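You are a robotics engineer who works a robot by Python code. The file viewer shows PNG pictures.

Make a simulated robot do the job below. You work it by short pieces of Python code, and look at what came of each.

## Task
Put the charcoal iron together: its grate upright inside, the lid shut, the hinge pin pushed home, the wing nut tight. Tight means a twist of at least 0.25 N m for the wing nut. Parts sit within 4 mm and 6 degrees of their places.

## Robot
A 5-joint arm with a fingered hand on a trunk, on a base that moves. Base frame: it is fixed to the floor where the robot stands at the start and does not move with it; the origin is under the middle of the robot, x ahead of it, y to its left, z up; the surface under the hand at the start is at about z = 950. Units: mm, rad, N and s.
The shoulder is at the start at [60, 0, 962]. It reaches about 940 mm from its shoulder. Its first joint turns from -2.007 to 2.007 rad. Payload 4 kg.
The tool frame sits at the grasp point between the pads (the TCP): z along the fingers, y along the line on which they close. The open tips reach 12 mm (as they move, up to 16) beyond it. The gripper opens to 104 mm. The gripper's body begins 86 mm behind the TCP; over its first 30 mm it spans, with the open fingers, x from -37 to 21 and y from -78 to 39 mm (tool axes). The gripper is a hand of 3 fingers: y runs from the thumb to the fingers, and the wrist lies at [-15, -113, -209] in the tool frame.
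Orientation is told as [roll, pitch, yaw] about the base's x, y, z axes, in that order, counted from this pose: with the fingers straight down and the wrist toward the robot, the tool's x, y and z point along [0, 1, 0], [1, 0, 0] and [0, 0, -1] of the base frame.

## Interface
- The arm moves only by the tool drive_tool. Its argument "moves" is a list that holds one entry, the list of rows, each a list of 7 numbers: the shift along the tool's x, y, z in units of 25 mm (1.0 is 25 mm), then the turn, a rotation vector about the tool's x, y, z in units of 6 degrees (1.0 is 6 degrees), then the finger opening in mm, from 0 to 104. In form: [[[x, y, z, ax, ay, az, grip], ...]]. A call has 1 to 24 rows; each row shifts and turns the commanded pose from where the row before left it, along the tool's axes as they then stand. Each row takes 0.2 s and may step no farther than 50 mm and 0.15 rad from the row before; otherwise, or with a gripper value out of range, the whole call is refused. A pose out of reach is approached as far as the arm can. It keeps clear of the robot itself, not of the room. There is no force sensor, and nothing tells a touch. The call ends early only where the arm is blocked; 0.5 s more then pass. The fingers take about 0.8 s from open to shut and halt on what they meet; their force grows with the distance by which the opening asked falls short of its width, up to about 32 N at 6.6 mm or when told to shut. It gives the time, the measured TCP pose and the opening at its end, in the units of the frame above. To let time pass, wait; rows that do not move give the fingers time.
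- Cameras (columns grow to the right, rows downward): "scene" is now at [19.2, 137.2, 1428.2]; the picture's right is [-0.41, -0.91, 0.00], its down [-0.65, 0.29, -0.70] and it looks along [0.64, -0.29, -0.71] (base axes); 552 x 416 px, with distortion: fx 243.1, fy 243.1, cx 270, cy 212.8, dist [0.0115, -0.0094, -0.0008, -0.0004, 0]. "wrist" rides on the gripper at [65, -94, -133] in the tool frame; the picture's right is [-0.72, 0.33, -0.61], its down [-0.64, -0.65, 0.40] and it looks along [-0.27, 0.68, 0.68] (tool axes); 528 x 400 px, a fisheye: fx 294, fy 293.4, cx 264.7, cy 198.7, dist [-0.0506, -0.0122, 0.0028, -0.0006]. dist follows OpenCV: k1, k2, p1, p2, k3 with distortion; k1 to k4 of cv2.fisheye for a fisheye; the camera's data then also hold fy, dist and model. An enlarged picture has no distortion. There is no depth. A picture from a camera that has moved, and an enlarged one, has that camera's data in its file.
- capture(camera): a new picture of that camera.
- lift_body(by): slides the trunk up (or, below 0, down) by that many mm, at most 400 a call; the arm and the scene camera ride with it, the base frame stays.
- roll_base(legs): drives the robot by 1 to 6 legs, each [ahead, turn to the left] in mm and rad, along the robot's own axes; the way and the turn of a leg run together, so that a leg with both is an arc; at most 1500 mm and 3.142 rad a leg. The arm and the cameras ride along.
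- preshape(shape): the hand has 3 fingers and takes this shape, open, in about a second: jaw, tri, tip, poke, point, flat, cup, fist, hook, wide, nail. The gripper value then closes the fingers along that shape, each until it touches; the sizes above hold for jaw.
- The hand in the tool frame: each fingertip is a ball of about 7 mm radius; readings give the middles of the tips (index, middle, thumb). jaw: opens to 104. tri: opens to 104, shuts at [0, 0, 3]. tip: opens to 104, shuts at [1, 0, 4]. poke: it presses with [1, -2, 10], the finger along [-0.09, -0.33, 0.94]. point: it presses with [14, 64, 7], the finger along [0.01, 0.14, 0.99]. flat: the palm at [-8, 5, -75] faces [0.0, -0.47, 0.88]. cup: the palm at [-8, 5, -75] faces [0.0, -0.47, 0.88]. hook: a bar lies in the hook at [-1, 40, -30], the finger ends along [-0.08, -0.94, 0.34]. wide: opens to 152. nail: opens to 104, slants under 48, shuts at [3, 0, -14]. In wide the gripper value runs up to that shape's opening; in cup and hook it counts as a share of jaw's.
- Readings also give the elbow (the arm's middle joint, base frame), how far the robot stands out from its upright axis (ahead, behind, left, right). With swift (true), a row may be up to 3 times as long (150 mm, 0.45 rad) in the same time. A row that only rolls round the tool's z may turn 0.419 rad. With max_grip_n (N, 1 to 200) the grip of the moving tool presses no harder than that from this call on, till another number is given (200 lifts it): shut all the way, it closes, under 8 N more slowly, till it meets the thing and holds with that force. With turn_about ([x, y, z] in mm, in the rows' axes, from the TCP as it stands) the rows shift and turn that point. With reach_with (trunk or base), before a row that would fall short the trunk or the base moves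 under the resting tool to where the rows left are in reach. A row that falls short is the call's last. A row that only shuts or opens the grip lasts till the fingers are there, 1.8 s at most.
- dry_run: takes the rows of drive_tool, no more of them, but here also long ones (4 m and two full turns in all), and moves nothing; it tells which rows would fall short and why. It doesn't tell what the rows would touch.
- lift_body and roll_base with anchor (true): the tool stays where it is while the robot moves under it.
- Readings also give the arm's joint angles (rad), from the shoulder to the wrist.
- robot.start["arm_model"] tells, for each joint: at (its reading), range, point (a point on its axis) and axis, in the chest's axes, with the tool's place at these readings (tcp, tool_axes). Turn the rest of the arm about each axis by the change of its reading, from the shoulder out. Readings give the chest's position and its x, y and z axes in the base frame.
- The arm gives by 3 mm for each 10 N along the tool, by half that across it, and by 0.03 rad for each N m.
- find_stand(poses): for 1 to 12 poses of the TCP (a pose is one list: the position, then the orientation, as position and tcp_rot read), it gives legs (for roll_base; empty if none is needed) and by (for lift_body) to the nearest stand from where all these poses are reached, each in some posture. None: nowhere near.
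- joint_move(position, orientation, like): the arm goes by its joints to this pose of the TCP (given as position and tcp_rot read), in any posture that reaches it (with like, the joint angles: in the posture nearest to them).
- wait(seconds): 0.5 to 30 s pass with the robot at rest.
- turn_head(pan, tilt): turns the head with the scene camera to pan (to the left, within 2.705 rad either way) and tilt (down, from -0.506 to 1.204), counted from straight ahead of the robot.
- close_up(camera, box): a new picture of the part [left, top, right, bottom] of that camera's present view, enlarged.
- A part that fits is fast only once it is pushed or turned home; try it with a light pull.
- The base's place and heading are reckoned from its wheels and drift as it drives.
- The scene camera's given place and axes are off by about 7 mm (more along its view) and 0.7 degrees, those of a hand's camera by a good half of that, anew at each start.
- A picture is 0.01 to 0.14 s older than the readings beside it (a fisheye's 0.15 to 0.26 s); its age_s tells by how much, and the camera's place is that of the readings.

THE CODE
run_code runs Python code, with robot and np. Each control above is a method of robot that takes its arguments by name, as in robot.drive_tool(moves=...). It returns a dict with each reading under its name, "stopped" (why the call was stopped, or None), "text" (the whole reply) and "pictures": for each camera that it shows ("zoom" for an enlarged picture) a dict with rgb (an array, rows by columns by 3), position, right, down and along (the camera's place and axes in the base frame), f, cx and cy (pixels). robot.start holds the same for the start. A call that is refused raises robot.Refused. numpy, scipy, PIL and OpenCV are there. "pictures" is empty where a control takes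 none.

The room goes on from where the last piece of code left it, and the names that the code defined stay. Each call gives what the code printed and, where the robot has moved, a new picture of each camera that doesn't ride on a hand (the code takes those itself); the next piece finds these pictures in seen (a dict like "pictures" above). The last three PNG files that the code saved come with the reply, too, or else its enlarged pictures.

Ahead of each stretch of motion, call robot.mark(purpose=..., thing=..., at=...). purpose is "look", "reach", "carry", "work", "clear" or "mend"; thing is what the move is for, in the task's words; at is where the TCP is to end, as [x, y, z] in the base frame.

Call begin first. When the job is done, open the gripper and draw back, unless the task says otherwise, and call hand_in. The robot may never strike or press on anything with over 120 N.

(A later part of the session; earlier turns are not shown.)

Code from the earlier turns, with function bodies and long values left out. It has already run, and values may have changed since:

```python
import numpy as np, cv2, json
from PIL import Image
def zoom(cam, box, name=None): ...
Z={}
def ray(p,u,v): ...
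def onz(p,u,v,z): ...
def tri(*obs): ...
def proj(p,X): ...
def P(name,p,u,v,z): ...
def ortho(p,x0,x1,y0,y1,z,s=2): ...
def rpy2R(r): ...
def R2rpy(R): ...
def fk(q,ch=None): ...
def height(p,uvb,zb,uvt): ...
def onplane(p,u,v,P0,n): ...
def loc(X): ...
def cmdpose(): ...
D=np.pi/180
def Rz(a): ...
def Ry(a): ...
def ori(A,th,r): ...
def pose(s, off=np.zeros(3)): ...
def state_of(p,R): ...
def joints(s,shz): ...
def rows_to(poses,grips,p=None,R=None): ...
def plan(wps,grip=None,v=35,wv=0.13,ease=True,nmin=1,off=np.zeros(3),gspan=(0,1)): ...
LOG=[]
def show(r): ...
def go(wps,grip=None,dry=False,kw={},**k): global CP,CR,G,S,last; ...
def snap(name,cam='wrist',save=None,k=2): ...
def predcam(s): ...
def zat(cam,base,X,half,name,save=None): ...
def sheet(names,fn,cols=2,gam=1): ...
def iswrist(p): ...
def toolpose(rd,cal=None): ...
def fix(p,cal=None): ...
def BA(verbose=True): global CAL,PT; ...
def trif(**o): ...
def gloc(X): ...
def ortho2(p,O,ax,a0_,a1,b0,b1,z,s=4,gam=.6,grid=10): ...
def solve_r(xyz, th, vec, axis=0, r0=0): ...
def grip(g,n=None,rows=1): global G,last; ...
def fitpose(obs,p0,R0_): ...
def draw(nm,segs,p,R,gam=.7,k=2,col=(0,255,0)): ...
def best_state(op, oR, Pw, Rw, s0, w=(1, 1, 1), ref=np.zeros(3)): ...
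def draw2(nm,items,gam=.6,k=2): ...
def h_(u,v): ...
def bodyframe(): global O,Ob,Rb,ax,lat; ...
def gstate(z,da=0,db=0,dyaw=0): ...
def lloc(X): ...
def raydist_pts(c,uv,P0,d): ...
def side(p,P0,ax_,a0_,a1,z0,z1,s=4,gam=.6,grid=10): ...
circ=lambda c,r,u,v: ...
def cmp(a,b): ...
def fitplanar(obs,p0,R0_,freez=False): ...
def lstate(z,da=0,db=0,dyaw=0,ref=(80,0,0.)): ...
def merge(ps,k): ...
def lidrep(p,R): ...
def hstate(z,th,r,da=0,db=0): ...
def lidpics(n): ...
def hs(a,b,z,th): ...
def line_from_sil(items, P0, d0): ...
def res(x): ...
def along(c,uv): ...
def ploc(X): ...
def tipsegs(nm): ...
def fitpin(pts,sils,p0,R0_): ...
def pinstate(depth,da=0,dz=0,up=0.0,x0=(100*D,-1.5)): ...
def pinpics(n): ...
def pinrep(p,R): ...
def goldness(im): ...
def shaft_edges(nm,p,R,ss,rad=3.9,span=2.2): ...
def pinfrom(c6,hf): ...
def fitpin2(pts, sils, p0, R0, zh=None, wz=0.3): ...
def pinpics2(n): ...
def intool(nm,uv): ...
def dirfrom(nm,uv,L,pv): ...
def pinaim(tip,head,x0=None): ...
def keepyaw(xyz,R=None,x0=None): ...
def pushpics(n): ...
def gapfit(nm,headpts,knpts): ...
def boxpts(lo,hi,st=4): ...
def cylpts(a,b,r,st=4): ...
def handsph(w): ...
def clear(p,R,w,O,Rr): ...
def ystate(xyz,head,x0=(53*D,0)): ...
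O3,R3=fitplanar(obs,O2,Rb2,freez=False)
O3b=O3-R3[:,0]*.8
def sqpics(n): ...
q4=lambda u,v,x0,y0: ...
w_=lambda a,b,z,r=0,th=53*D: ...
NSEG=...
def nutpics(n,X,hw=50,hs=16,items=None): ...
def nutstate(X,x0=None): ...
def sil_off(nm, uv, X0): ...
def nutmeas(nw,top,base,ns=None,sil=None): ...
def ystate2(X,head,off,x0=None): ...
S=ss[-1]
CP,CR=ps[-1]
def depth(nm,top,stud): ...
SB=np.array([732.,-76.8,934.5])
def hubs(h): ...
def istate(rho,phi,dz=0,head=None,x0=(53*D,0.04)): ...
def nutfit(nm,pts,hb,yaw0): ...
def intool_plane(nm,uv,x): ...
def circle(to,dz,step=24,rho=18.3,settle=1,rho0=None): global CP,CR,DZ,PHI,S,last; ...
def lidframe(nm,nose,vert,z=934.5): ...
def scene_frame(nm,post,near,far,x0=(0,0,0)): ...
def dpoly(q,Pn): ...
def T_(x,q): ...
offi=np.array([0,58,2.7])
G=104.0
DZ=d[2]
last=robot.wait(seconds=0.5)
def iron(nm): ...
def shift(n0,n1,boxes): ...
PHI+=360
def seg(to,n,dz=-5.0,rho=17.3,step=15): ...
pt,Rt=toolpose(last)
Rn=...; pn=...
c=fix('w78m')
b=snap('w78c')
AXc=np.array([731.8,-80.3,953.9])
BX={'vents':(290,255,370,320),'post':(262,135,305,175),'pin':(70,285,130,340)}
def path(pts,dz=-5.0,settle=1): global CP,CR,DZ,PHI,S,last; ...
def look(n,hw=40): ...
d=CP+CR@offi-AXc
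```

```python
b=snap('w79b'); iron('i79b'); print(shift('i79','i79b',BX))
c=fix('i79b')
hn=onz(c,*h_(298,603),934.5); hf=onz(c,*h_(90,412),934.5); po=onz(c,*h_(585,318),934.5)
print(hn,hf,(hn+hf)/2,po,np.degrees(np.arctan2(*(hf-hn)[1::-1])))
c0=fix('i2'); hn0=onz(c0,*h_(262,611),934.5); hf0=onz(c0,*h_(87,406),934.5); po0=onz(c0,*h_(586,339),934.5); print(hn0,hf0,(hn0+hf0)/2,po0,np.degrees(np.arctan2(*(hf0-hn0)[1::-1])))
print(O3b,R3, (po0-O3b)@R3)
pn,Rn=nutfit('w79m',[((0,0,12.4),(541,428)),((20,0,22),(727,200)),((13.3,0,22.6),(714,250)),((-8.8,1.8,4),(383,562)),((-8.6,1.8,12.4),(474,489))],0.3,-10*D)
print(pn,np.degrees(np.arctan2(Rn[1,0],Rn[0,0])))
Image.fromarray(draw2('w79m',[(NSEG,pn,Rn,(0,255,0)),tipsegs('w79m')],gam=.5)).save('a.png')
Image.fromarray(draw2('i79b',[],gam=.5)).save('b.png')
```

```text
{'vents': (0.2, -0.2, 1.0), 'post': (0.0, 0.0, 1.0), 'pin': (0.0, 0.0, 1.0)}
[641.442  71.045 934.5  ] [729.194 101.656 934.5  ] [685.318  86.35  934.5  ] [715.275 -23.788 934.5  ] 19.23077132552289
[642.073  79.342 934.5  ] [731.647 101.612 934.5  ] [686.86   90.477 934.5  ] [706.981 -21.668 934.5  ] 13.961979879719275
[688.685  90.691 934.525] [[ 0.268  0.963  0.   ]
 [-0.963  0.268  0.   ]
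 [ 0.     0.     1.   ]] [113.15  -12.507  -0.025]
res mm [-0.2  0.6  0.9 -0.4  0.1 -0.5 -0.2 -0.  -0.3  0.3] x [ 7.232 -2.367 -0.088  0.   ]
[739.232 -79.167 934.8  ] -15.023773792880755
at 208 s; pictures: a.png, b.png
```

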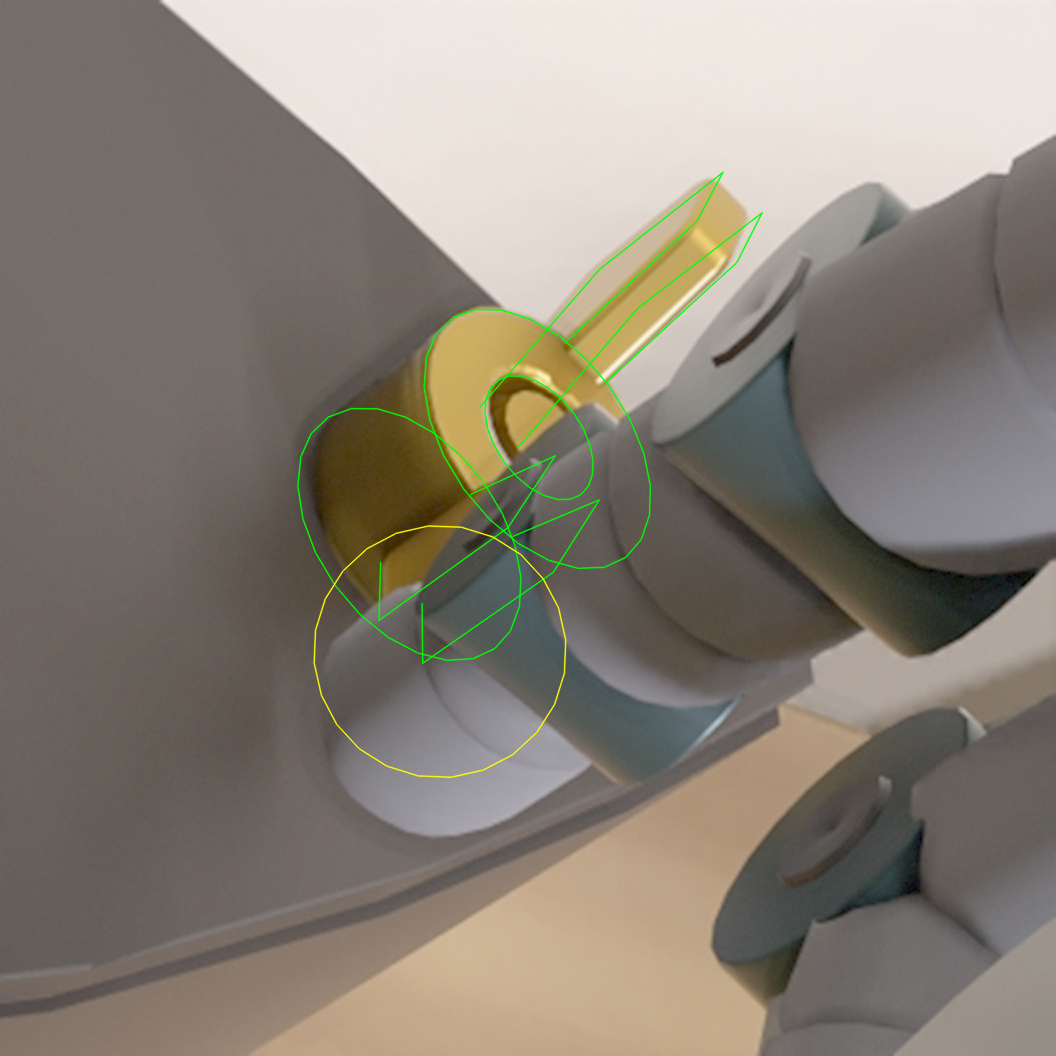

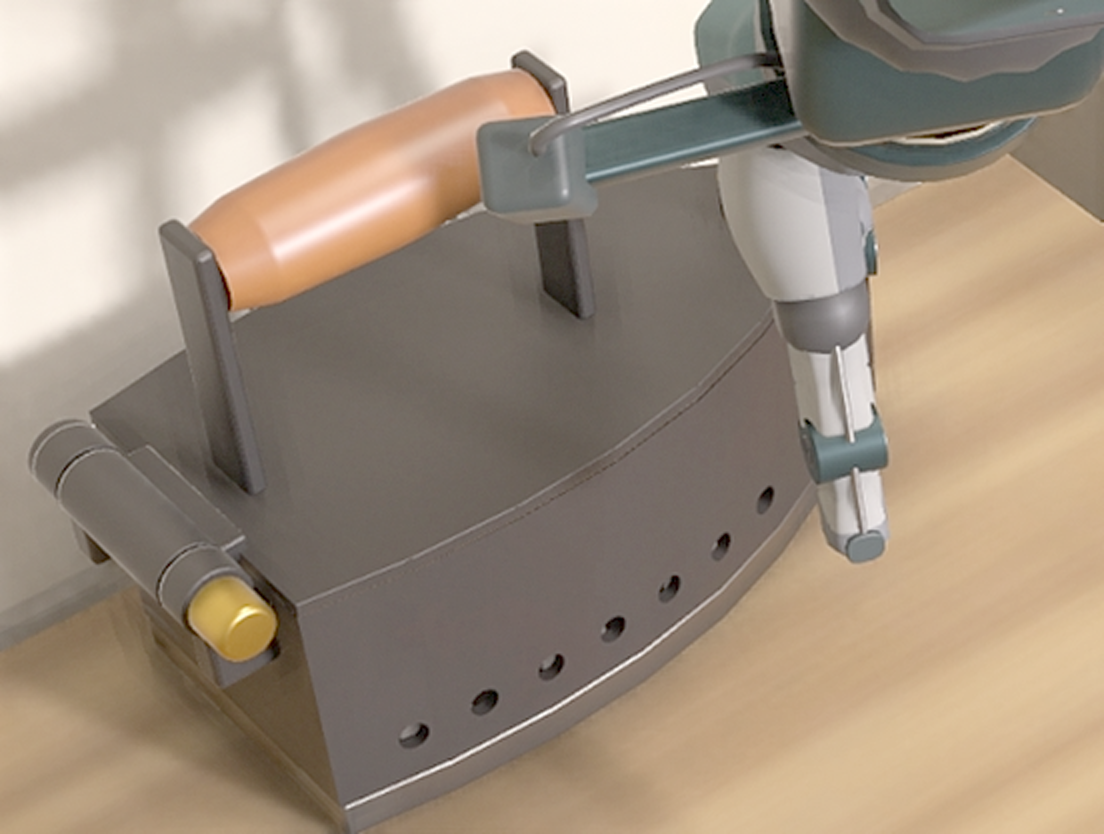

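```python
O4=np.array([685.3,86.4,934.5]); R4=Rz(19.2*D-np.arctan2(R3[1,1],R3[0,1]))@R3
NX=np.array([739.6,-79.4,934.8]); offp=np.array([0,-1.2,4.0])
x0=(53*D,0)
for hd in [25,20,15,10,0,-10,-15,-25,-35,-45,-50,-55,-58,-60,-62]:
    s=ystate2(NX+[0,0,16],hd*D,offp,x0=(53*D,(hd+10)*1.5*D)); p,R,A=pose(s)
    s2=ystate2(NX+[0,0,9.5],hd*D,offp,x0=s[3:]); p2,R2,A=pose(s2)
    print(hd,s.round(2),'tilt',round(np.degrees(np.arccos(-R[2,2]))),'ytilt',round(np.degrees(np.arcsin(R[2,1])),1),{k:float(min(v)) for k,v in clear(p,R,40,O4,R4).items() if k!='bmax'},{k:float(min(v)) for k,v in clear(p2,R2,18,O4,R4).items() if k!='bmax'})
```

```text
25 [739.93 -77.28 954.38   0.8   -0.69] tilt 26 ytilt -0.0 {'post': 1.3, 'handle': 3.7, 'lid': 9.1, 'hinge': 107.7} {'post': 0.9, 'handle': 1.5, 'lid': 2.9, 'hinge': 103.0}
20 [740.23 -77.61 954.52   0.84  -0.58] tilt 22 ytilt -0.0 {'post': 7.8, 'handle': 10.9, 'lid': 9.5, 'hinge': 112.4} {'post': 5.2, 'handle': 8.4, 'lid': 2.8, 'hinge': 107.2}
15 [740.45 -77.95 954.62   0.87  -0.47] tilt 17 ytilt 0.0 {'post': 12.5, 'handle': 16.5, 'lid': 9.8, 'hinge': 118.2} {'post': 10.6, 'handle': 14.6, 'lid': 2.7, 'hinge': 112.8}
10 [740.62 -78.3  954.7    0.89  -0.37] tilt 13 ytilt -0.0 {'post': 16.8, 'handle': 21.1, 'lid': 9.8, 'hinge': 124.7} {'post': 15.4, 'handle': 19.6, 'lid': 2.9, 'hinge': 119.1}
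0 [740.8  -79.01 954.78   0.92  -0.16] tilt 6 ytilt -0.0 {'post': 21.7, 'handle': 25.8, 'lid': 9.9, 'hinge': 135.8} {'post': 21.1, 'handle': 24.8, 'lid': 3.0, 'hinge': 130.1}
-10 [740.76 -79.71 954.8    0.92   0.04] tilt 1 ytilt -0.0 {'post': 25.4, 'handle': 28.6, 'lid': 9.9, 'hinge': 144.2} {'post': 24.3, 'handle': 26.9, 'lid': 3.3, 'hinge': 138.3}
-15 [740.67 -80.05 954.78   0.92   0.14] tilt 5 ytilt -0.0 {'post': 26.7, 'handle': 29.4, 'lid': 9.8, 'hinge': 148.9} {'post': 25.3, 'handle': 27.7, 'lid': 3.0, 'hinge': 143.0}
-25 [740.32 -80.69 954.71   0.89   0.35] tilt 13 ytilt 0.0 {'post': 29.1, 'handle': 30.8, 'lid': 9.9, 'hinge': 153.6} {'post': 27.3, 'handle': 28.7, 'lid': 3.0, 'hinge': 152.9}
-35 [739.76 -81.27 954.53   0.84   0.57] tilt 21 ytilt 0.0 {'post': 29.7, 'handle': 32.9, 'lid': 9.9, 'hinge': 150.8} {'post': 29.6, 'handle': 30.9, 'lid': 3.4, 'hinge': 155.1}
-45 [738.95 -81.75 954.19   0.74   0.8 ] tilt 32 ytilt -0.0 {'post': 26.8, 'handle': 33.9, 'lid': 9.7, 'hinge': 148.5} {'post': 33.9, 'handle': 34.2, 'lid': 3.1, 'hinge': 151.9}
-50 [738.43 -81.94 953.9    0.67   0.94] tilt 39 ytilt -0.0 {'post': 25.7, 'handle': 34.2, 'lid': 9.7, 'hinge': 147.6} {'post': 34.1, 'handle': 36.9, 'lid': 3.2, 'hinge': 149.4}
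-55 [737.83 -82.11 953.44   0.56   1.08] tilt 49 ytilt -0.0 {'post': 24.8, 'handle': 35.1, 'lid': 9.5, 'hinge': 144.1} {'post': 33.9, 'handle': 39.8, 'lid': 3.2, 'hinge': 145.6}
-58 [737.41 -82.18 953.01   0.46   1.19] tilt 56 ytilt -0.0 {'post': 24.3, 'handle': 36.5, 'lid': 9.4, 'hinge': 141.3} {'post': 33.8, 'handle': 42.1, 'lid': 3.1, 'hinge': 140.2}
-60 [737.1  -82.23 952.59   0.37   1.28] tilt 63 ytilt -0.0 {'post': 24.0, 'handle': 38.1, 'lid': 9.3, 'hinge': 137.6} {'post': 33.8, 'handle': 44.6, 'lid': 2.9, 'hinge': 135.8}
-62 [736.72 -82.29 949.91  -0.18   1.71] tilt 103 ytilt 0.0 {'post': 23.7, 'handle': 42.4, 'lid': -0.4, 'hinge': 126.9} {'post': 34.0, 'handle': 54.6, 'lid': -5.7, 'hinge': 127.7}
at 208 s; pictures: none, as the robot has not moved
```

```python
sP=ystate2(NX+[0,0,16],-15*D,offp,x0=(53*D,0.14))
def at_(xyz,f): return np.r_[xyz,S[3:]+(sP[3:]-S[3:])*f]
wps=[at_([655,-64.5,962],0),at_([666,-67,975],.1),at_([724,-77,977],.8),at_(sP[:3]+[-1,0,13],1),sP]
rows,ps,s,g=plan(wps,56,v=16,gspan=(0,.45))
for (p,R),r in zip(ps,rows):
    hs=handsph(r[6]); X=p+hs[:,:3]@R.T; dn=np.hypot(*(X[:,:2]-NX[:2]).T); m=dn<20+hs[:,3]
    print(p.round(),round(r[6]),{k:float(min(v)) for k,v in clear(p,R,r[6],O4,R4).items() if k in('post','handle')}, (X[m,2]-hs[m,3]-957.4).min().round(1) if m.any() else None)
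robot.mark(purpose='reach',thing='wing nut',at=[float(v) for v in sP[:3]])
go(wps,56,v=16,gspan=(0,.45))
AXc[:2]=NX[:2]; Z['i0']=Z['i79b']
look(80,55)
```

```text
[655. -65. 959.] 97 {'post': 28.7, 'handle': 30.4} -1.5
[661. -66. 972.] 84 {'post': 34.8, 'handle': 37.4} 11.7
[673. -68. 976.] 71 {'post': 38.0, 'handle': 40.3} 7.3
[688. -71. 976.] 57 {'post': 39.9, 'handle': 41.4} 8.0
[704. -73. 977.] 56 {'post': 40.5, 'handle': 41.8} 8.5
[719. -76. 977.] 56 {'post': 40.6, 'handle': 40.4} 8.6
[734. -79. 974.] 56 {'post': 36.1, 'handle': 36.7} 36.1
[740. -80. 963.] 56 {'post': 30.5, 'handle': 33.1} 26.9
[741. -80. 955.] 56 {'post': 26.7, 'handle': 29.4} 18.6
stopped None t 210.3 pos [738.8, -79.9, 956.0] rot [0.081, 0.003, -0.256] w 55.0 chest [0.2, 0.9, 1062.1] q [0.147, 0.672, 0.0, 1.412, 0.0, 0.41, 0.138]
  err [-1.9  0.1  1.2] [-0.006  0.005  0.006] tips [[0.5, 35.6, 4.7], [-9.1, -4.8, -47.1], [-0.5, -35.8, 3.2]]
{'vents': (-0.4, 0.0, 0.99), 'post': (-0.4, -0.2, 0.99), 'pin': (-0.2, 0.0, 1.0)}
at 210 s; pictures: scene, a.png, b.png
```

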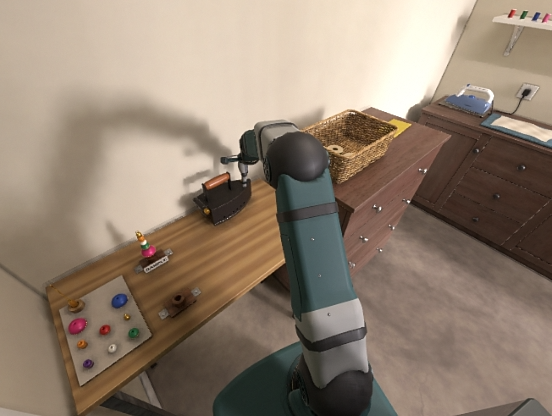

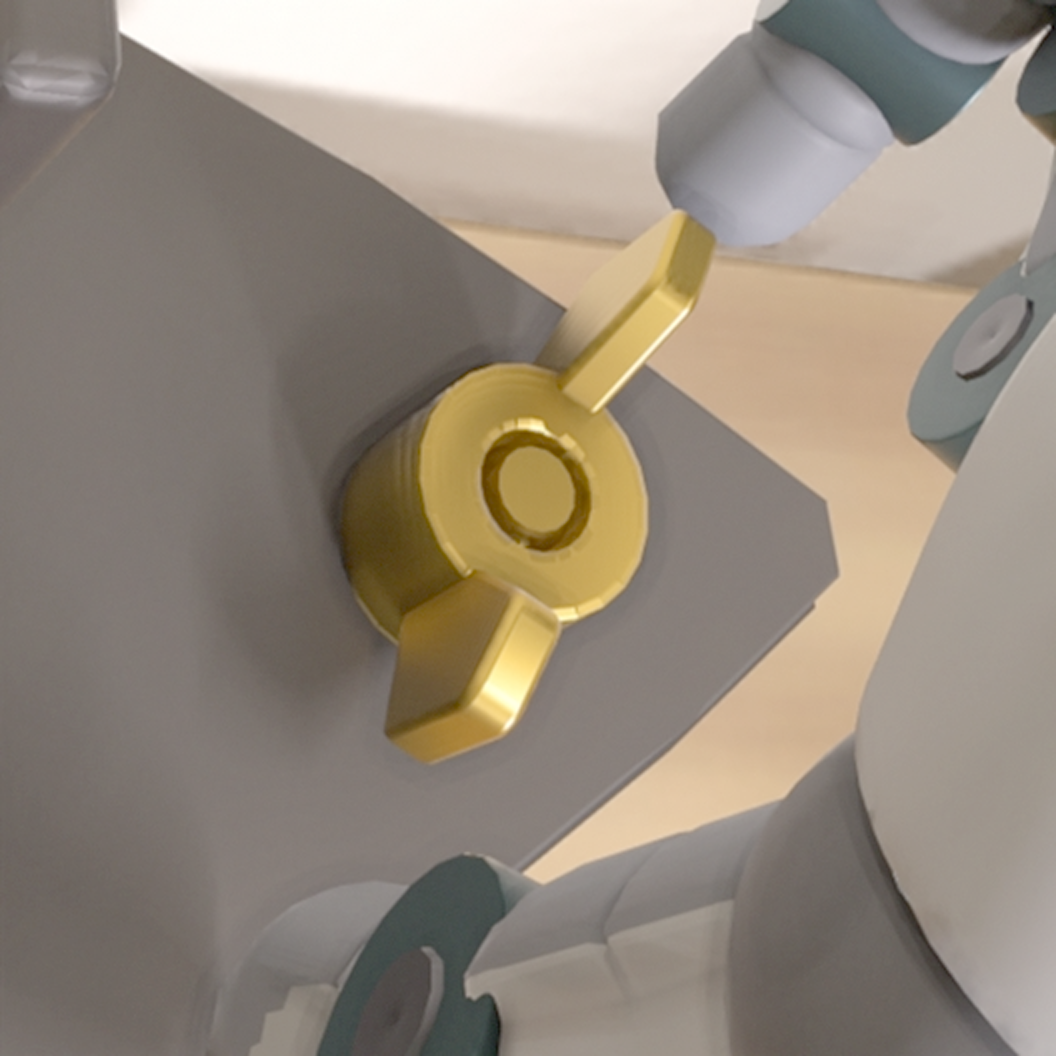

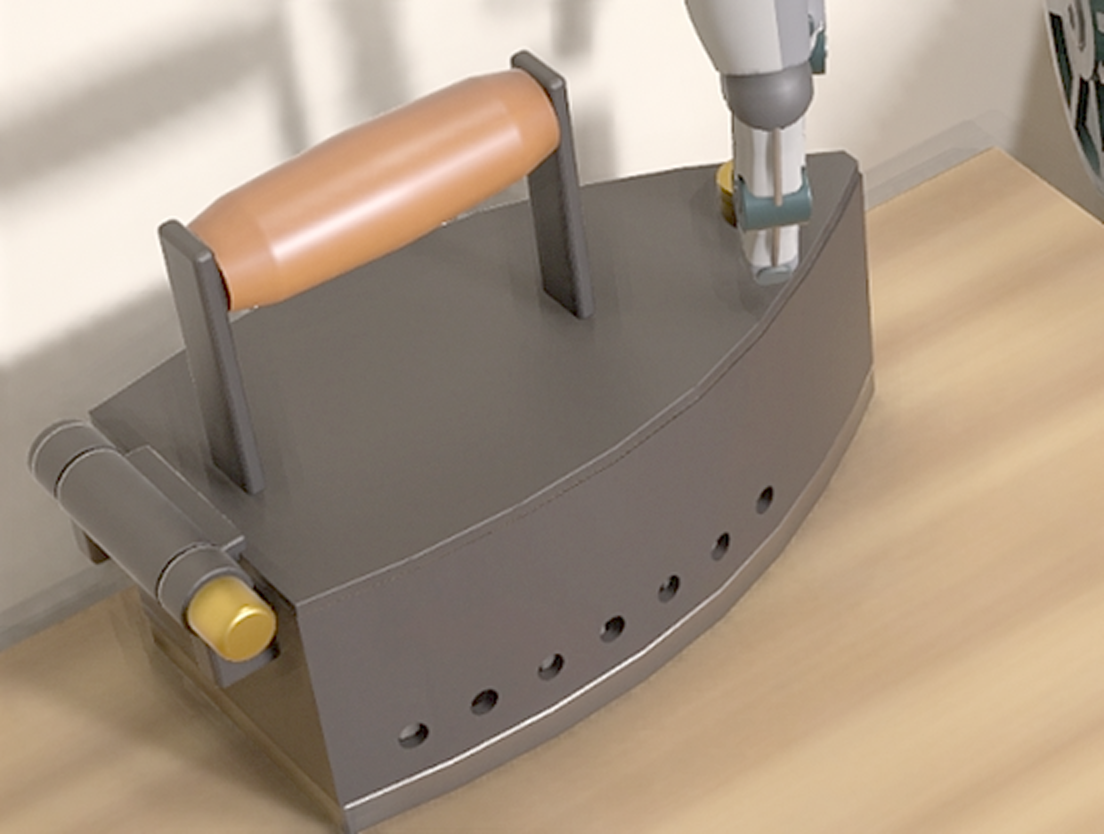

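```python
pn,Rn=nutfit('w80m',[((0,0,12.4),(536,490)),((20,0,22),(698,226)),((13.3,0,22.6),(677,297)),((-20,0,22),(487,718)),((-13.3,0,22.6),(540,612)),((-19.9,0,10.3),(410,748))],0.3,-15*D)
print(pn,np.degrees(np.arctan2(Rn[1,0],Rn[0,0])))
pt,Rt=toolpose(last); print('nut pinch pt in tool',Rt.T@(pn+[0,0,16]-pt), np.degrees(np.arctan2(Rt[1,1],Rt[0,1])))
Image.fromarray(draw2('w80m',[(NSEG,pn,Rn,(0,255,0)),tipsegs('w80m')],gam=.5)).save('a.png')
b=snap('w80b'); zat('wrist',b,np.r_[AXc[:2],945],55,'w80k'); Image.fromarray(draw2('w80k',[(NSEG,pn,Rn,(0,255,0)),tipsegs('w80k')],gam=.5)).save('b.png')
```

```text
res mm [-0.3  0.3  0.5 -0.3  0.1 -0.5  0.4 -0.4 -0.   0.2 -0.6  0.7] x [ 8.813 -1.778  0.017  0.   ]
[740.813 -78.578 934.8  ] -14.031068900395658
nut pinch pt in tool [1.362 1.628 5.323] -14.667719555349075
at 210 s; pictures: a.png, b.png
```

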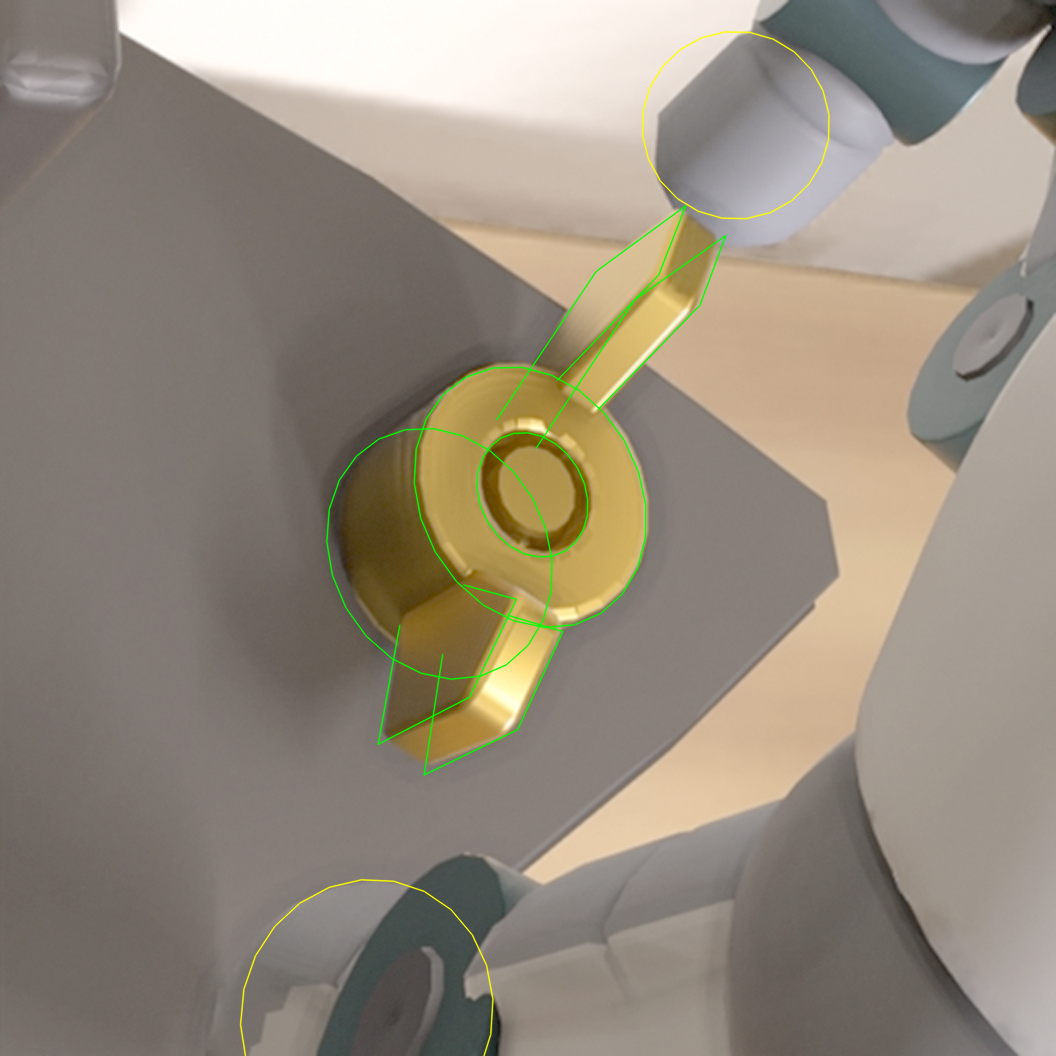

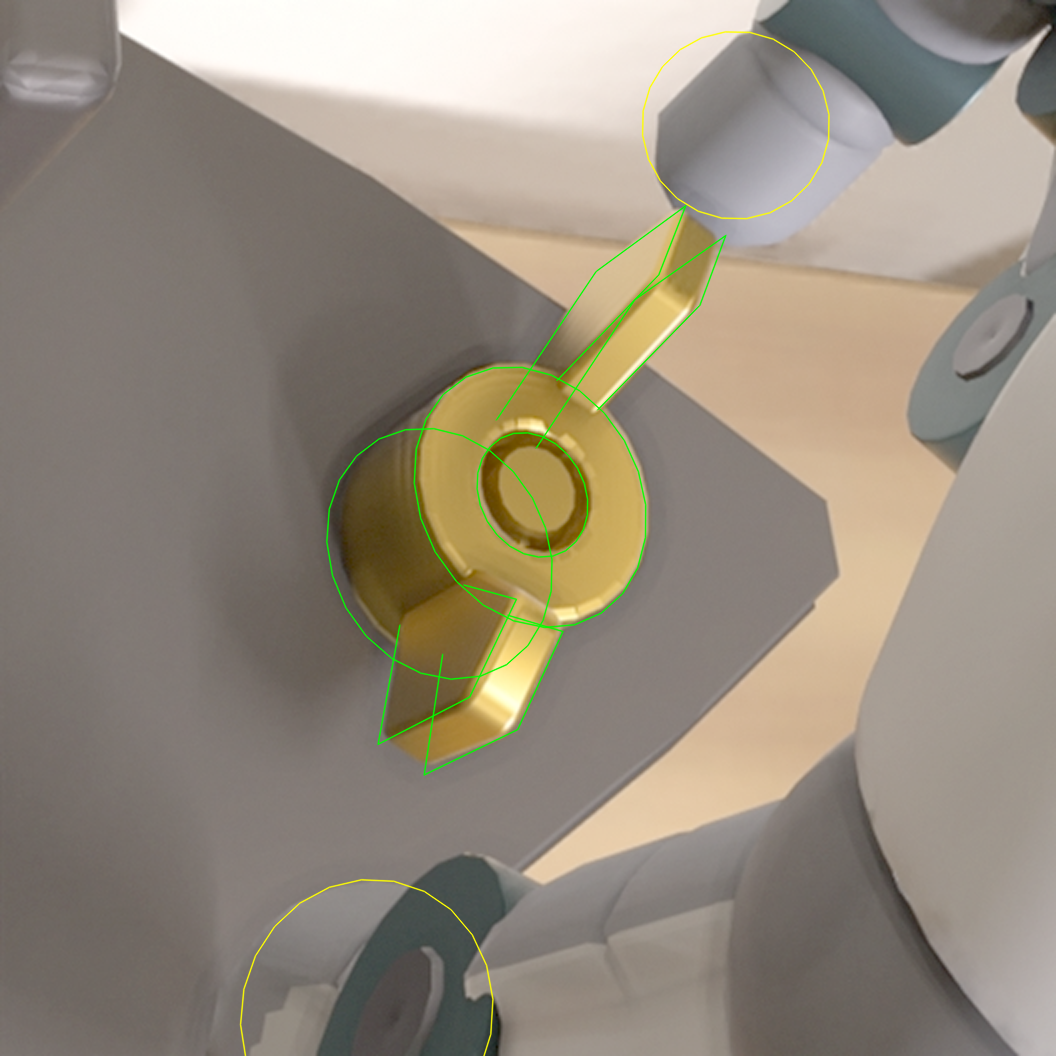

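```python
NXc=np.array([742.0,-78.6,934.8])
def hstate(h,hd,X=None): return ystate2((NXc if X is None else X)+[0,0,h],hd*D,offp,x0=(53*D,-(hd+8)*1.25*D))
def run(ss,gs,**kw):
    global S,CP,CR,G,last
    ps=[pose(s)[:2] for s in ss]; rows=rows_to(ps,gs)
    last=robot.drive_tool(moves=[rows],**kw); LOG.append(last); S=ss[-1]; CP,CR=ps[-1]; G=float(gs[-1]); show(last)
s1=hstate(15.3,-14)
robot.mark(purpose='reach',thing='wing nut',at=[float(v) for v in s1[:3]])
run([s1,s1,s1],[50,46,0],max_grip_n=200)
look(81,55)
```

```text
stopped None t 211.8 pos [742.9, -79.4, 955.0] rot [0.076, 0.0, -0.246] w 32.8 chest [0.3, 0.8, 1062.0] q [0.145, 0.679, 0.0, 1.403, 0.0, 0.407, 0.126]
  err [-0.2 -0.2  0.9] [-0.     0.    -0.002] tips [[0.4, 25.4, 3.7], [-9.5, -4.1, -53.1], [0.2, -24.1, 3.0]]
{'vents': (-0.8, 0.2, 0.99), 'post': (0.2, 0.4, 0.99), 'pin': (-1.4, -0.2, 1.0)}
at 212 s; pictures: scene, a.png, b.png
```

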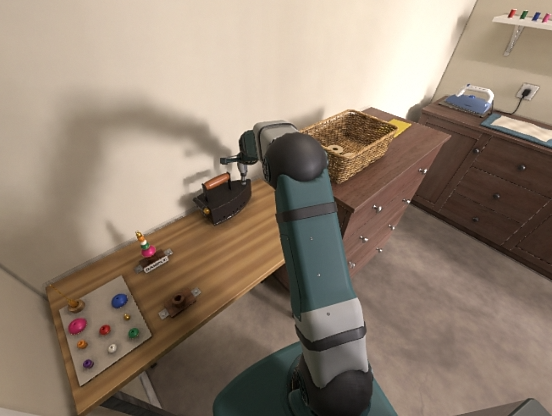

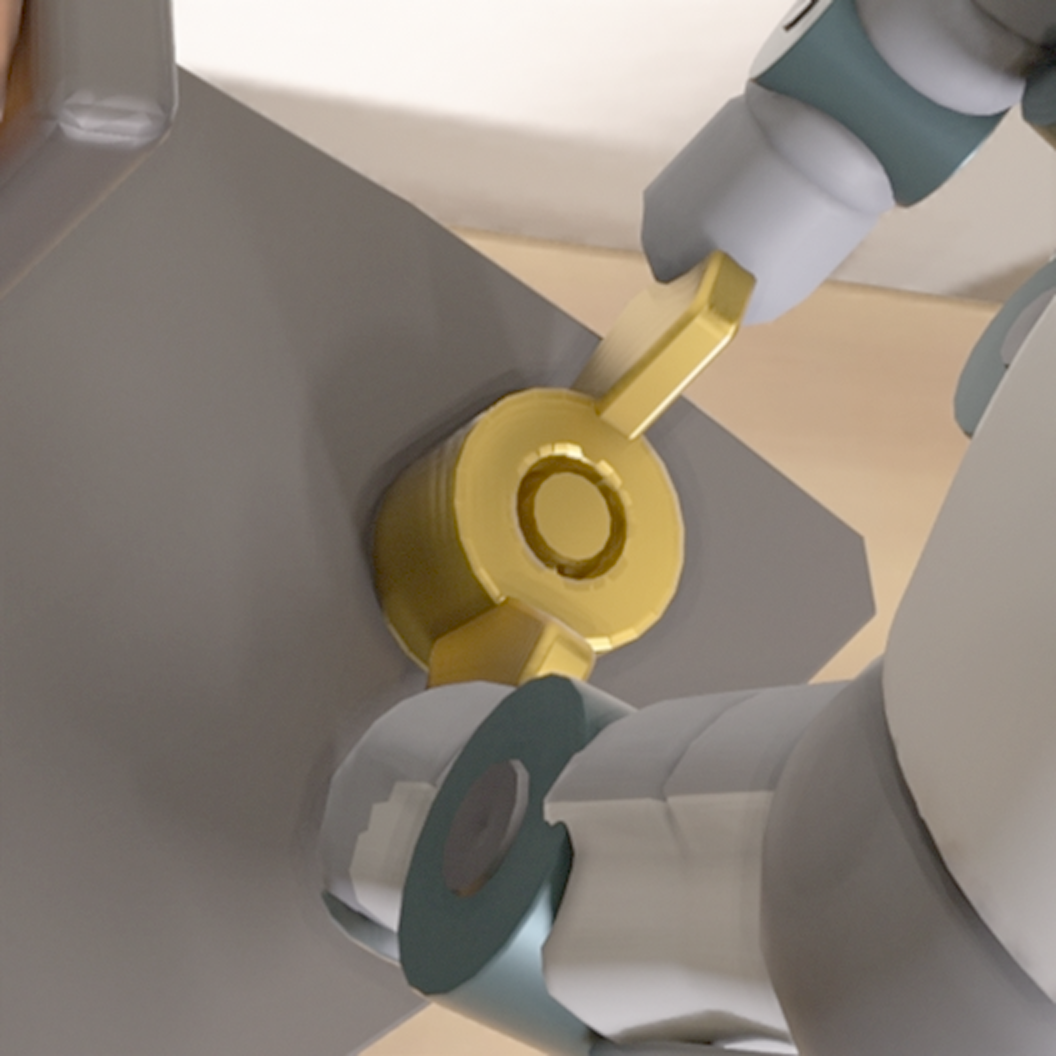

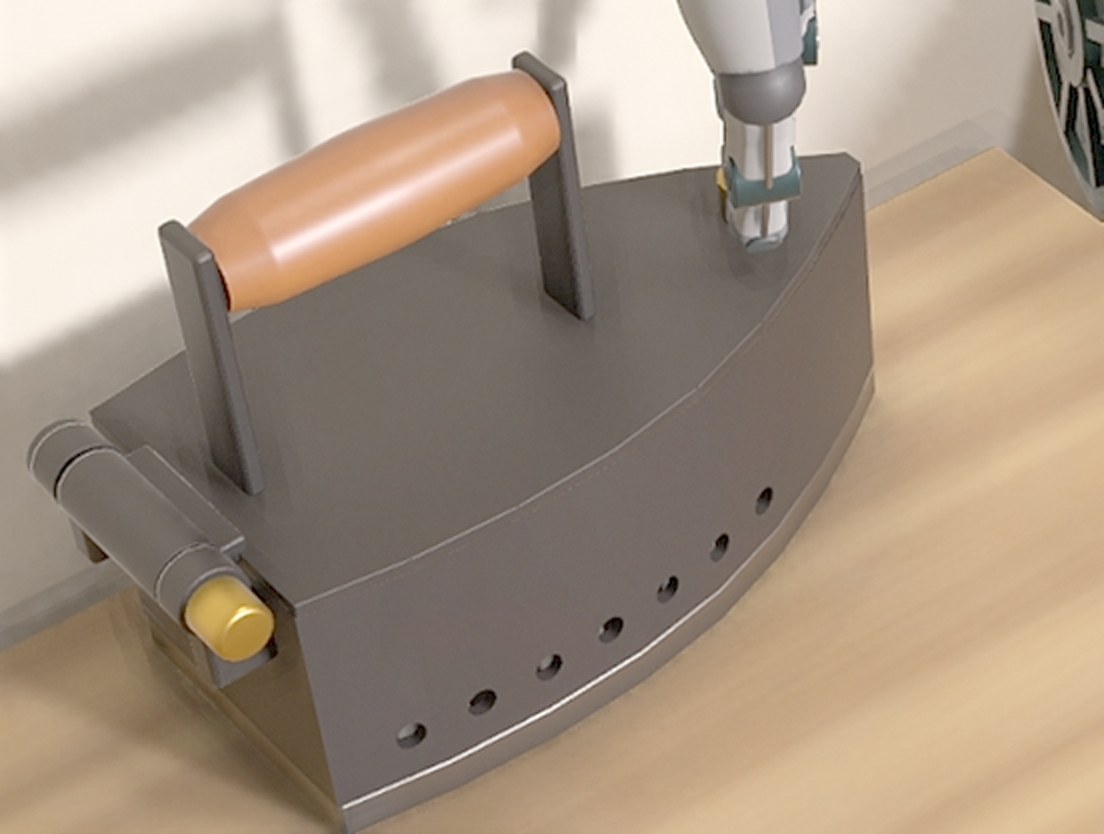

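```python
def stroke(h,a0_,a1_,step=5,g=0,settle=2):
    n=int(np.ceil(abs(a0_-a1_)/step))+1
    # even steps in hand turning, eased
    hs=np.linspace(a0_,a1_,60); st=np.array([hstate(h,a) for a in hs]); L=np.r_[0,np.cumsum(np.hypot(*np.diff(st[:,3:],axis=0).T))]
    n=int(np.ceil(L[-1]/(step*D*1.35)))+1; w=np.ones(n); w[0]=w[-1]=.5; u=np.cumsum(w)/w.sum()
    ss=[hstate(h,a) for a in np.interp(u*L[-1],L,hs)]; ss+= [ss[-1]]*settle
    robot.mark(purpose='work',thing='wing nut',at=[float(v) for v in ss[-1][:3]]); print(len(ss))
    run(ss,[g]*len(ss))
stroke(15.3,-14,-54,step=4.5)
look(82,60)
```

```text
13
stopped None t 214.9 pos [739.1, -82.1, 954.5] rot [0.811, -0.002, -0.937] w 32.2 chest [0.3, 0.8, 1062.0] q [0.173, 0.597, 0.0, 1.801, 0.0, -0.244, 1.049]
  err [-1.3 -0.8  1.7] [-0.004  0.002  0.005] tips [[0.3, 25.3, 3.6], [-9.0, -3.1, -59.6], [0.2, -24.1, 3.0]]
{'vents': (-3.4, 0.4, 0.94), 'post': (0.4, 0.2, 0.99), 'pin': (-6.4, -3.2, 0.99)}
at 215 s; pictures: scene, a.png, b.png
```

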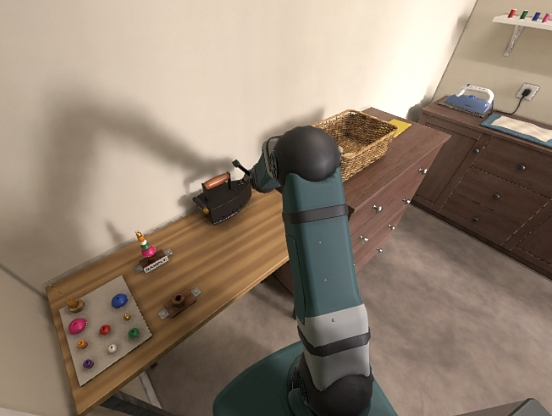

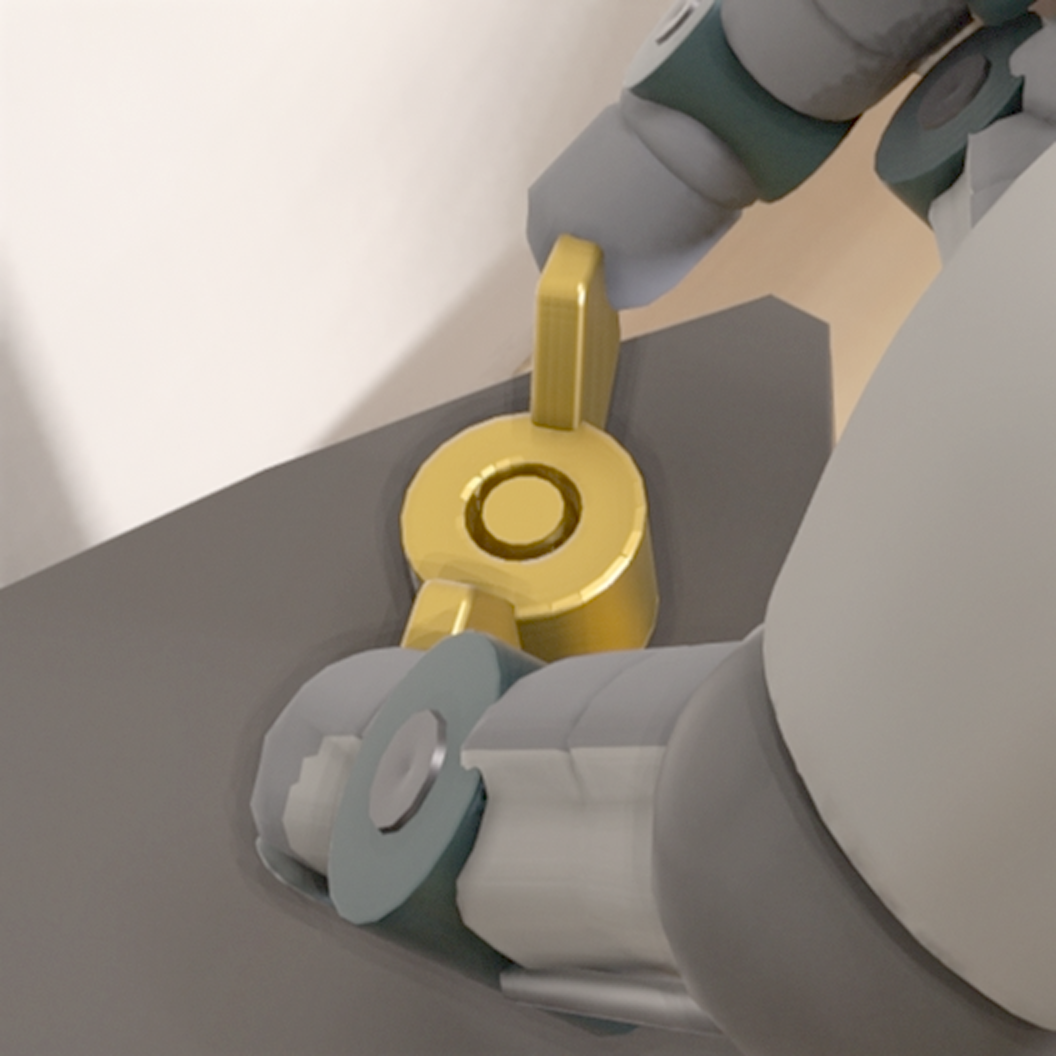

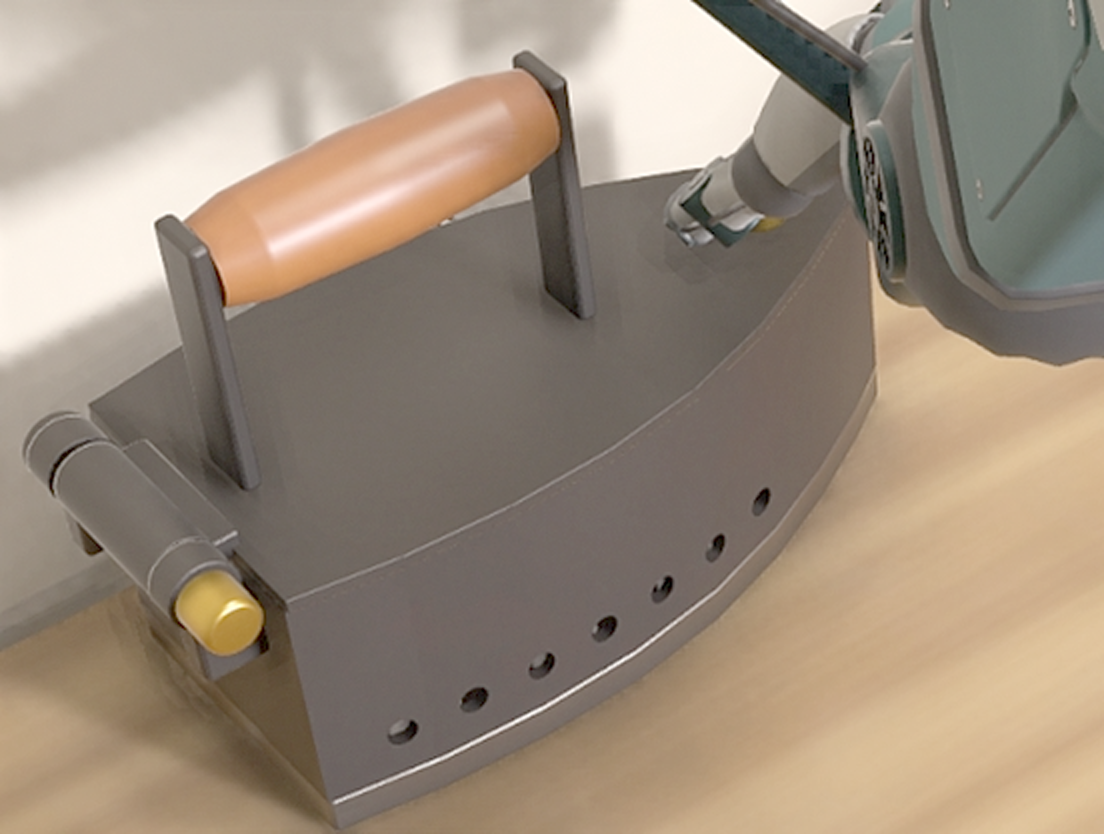

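```python
pn,Rn=nutfit('w82m',[((0,0,12.4),(523,511)),((20,0,22),(580,240)),((13.3,0,22.6),(563,288)),((8.6,0,12.5),(555,428)),((-13.3,0,22.6),(448,584))],0.2,-54*D)
print(pn,np.degrees(np.arctan2(Rn[1,0],Rn[0,0])))
pt,Rt=toolpose(last); print('nut pinch pt in tool',Rt.T@(pn+[0,0,15.3]-pt), np.degrees(np.arctan2(Rt[1,1],Rt[0,1])))
def ironpose(nm,hn,hf,po,no):
    c=fix(nm); P=[onz(c,*h_(*u),934.5) for u in (hn,hf,po,no)]; return np.array(P)[:,:2]
A_=ironpose('i80',(297,603),(90,412),(585,318),(861,172)); B_=ironpose('i82',(286,600),(89,404),(585,318),(861,172))
print(A_,B_-A_)
iron('i82b'); print(shift('i82','i82b',BX)); print(shift('i81','i82',{'p1':(105,225,140,255),'v1':(185,350,230,385),'v7':(365,235,400,265),'nose':(420,170,450,215),'post':(262,135,305,175),'ptop':(250,20,290,60)}))
Image.fromarray(draw2('w82m',[(NSEG,pn,Rn,(0,255,0)),tipsegs('w82m')],gam=.5)).save('a.png')
b=snap('w82b'); zat('wrist',b,np.r_[NXc[:2],945],25,'w82k'); Image.fromarray(draw2('w82k',[],gam=.5)).save('b.png')
```

```text
res mm [ 0.   0.5  0.3 -1.  -0.3 -0.   0.1 -0.3 -0.1  0.5] x [ 6.708 -2.223  0.07   0.   ]
[738.708 -79.023 934.7  ] -50.01634930311145
nut pinch pt in tool [-2.221 -2.72   4.188] -53.68614540375813
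[[ 641.456   71.243]
 [ 729.12   101.63 ]
 [ 715.189  -23.801]
 [ 744.604 -111.564]] [[ 1.942  2.172]
 [ 3.003 -0.39 ]
 [-0.115  0.041]
 [-0.124  0.053]]
{'vents': (-0.2, 0.2, 1.0), 'post': (0.0, 0.0, 1.0), 'pin': (0.0, 0.0, 1.0)}
{'p1': (-2.4, -2.8, 0.98), 'v1': (-3.4, -2.0, 0.98), 'v7': (-1.2, 0.6, 0.99), 'nose': (1.2, 0.6, 1.0), 'post': (0.2, -0.2, 0.99), 'ptop': (0.0, -0.4, 0.92)}
at 215 s; pictures: a.png, b.png
```

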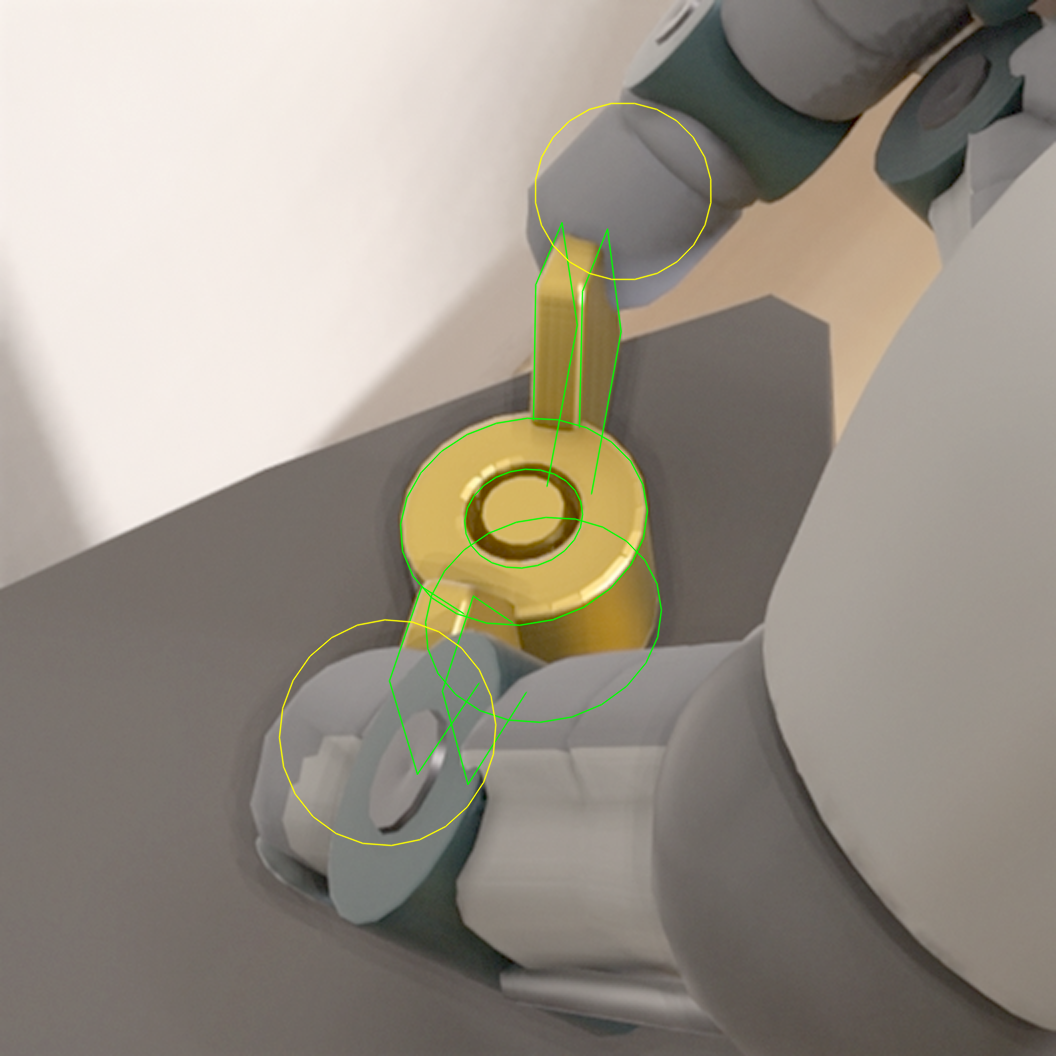

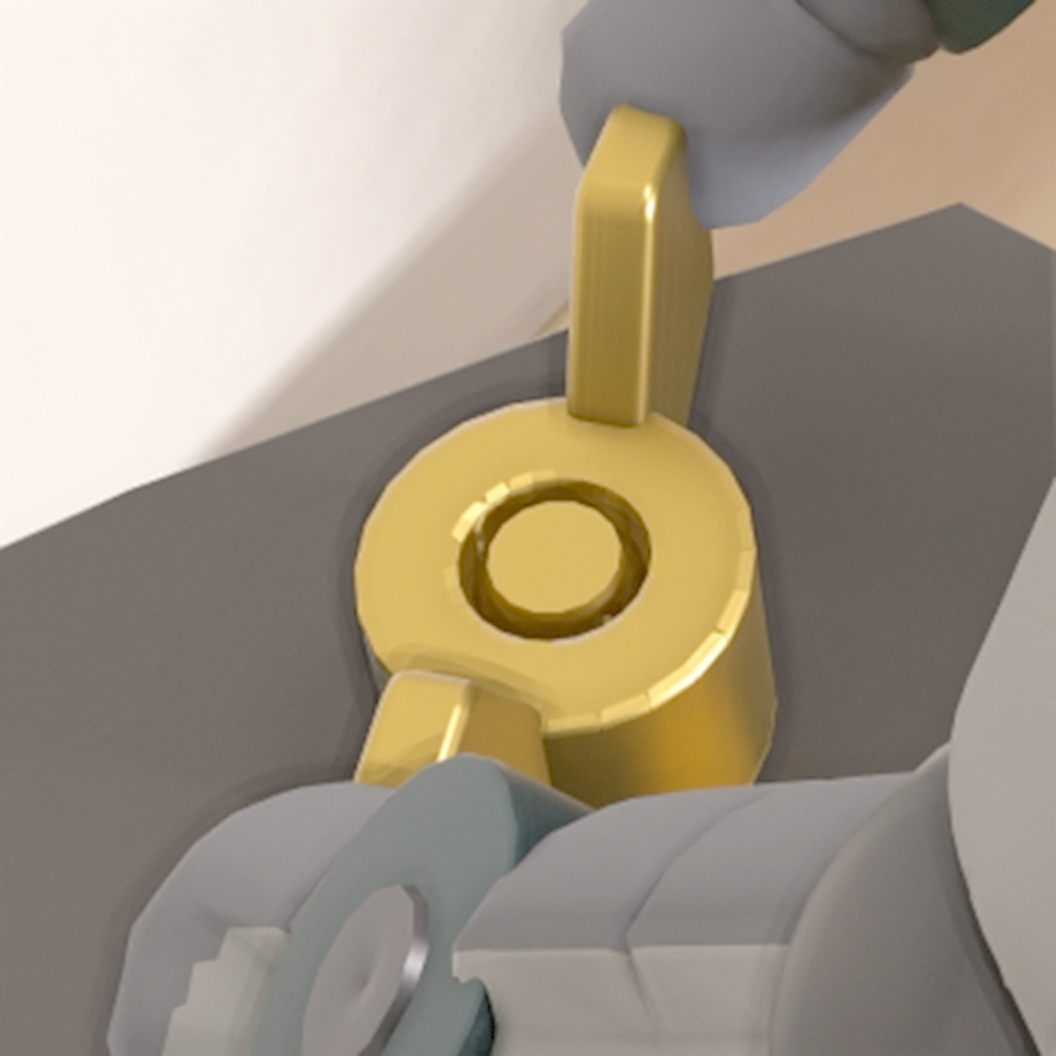

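```python
p81,R81=nutfit('w81m',[((0,0,12.4),(572,517)),((20,0,22),(737,265)),((13.3,0,22.6),(715,325)),((8.6,0,12.5),(616,420)),((-13.3,0,22.6),(570,640))],0.3,-14*D)
rd=Z['w81m']['rd']; pt1,Rt1=toolpose(rd); print(p81,np.degrees(np.arctan2(R81[1,0],R81[0,0])),Rt1.T@(p81+[0,0,15.3]-pt1))
z=zoom('scene',[150,150,290,255],None); z['rd']=last; Z['t82']=z
Image.fromarray(draw2('t82',[],gam=.6)).save('a.png')
Image.fromarray(cv2.resize(snap('w82f')['rgb'],None,fx=2,fy=2,interpolation=cv2.INTER_CUBIC)).save('b.png')
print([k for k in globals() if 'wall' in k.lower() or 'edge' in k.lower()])
```

```text
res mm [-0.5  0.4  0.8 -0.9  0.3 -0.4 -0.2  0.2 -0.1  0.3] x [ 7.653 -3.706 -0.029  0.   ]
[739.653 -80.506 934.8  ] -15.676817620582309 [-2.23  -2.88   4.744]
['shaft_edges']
at 215 s; pictures: a.png, b.png
```

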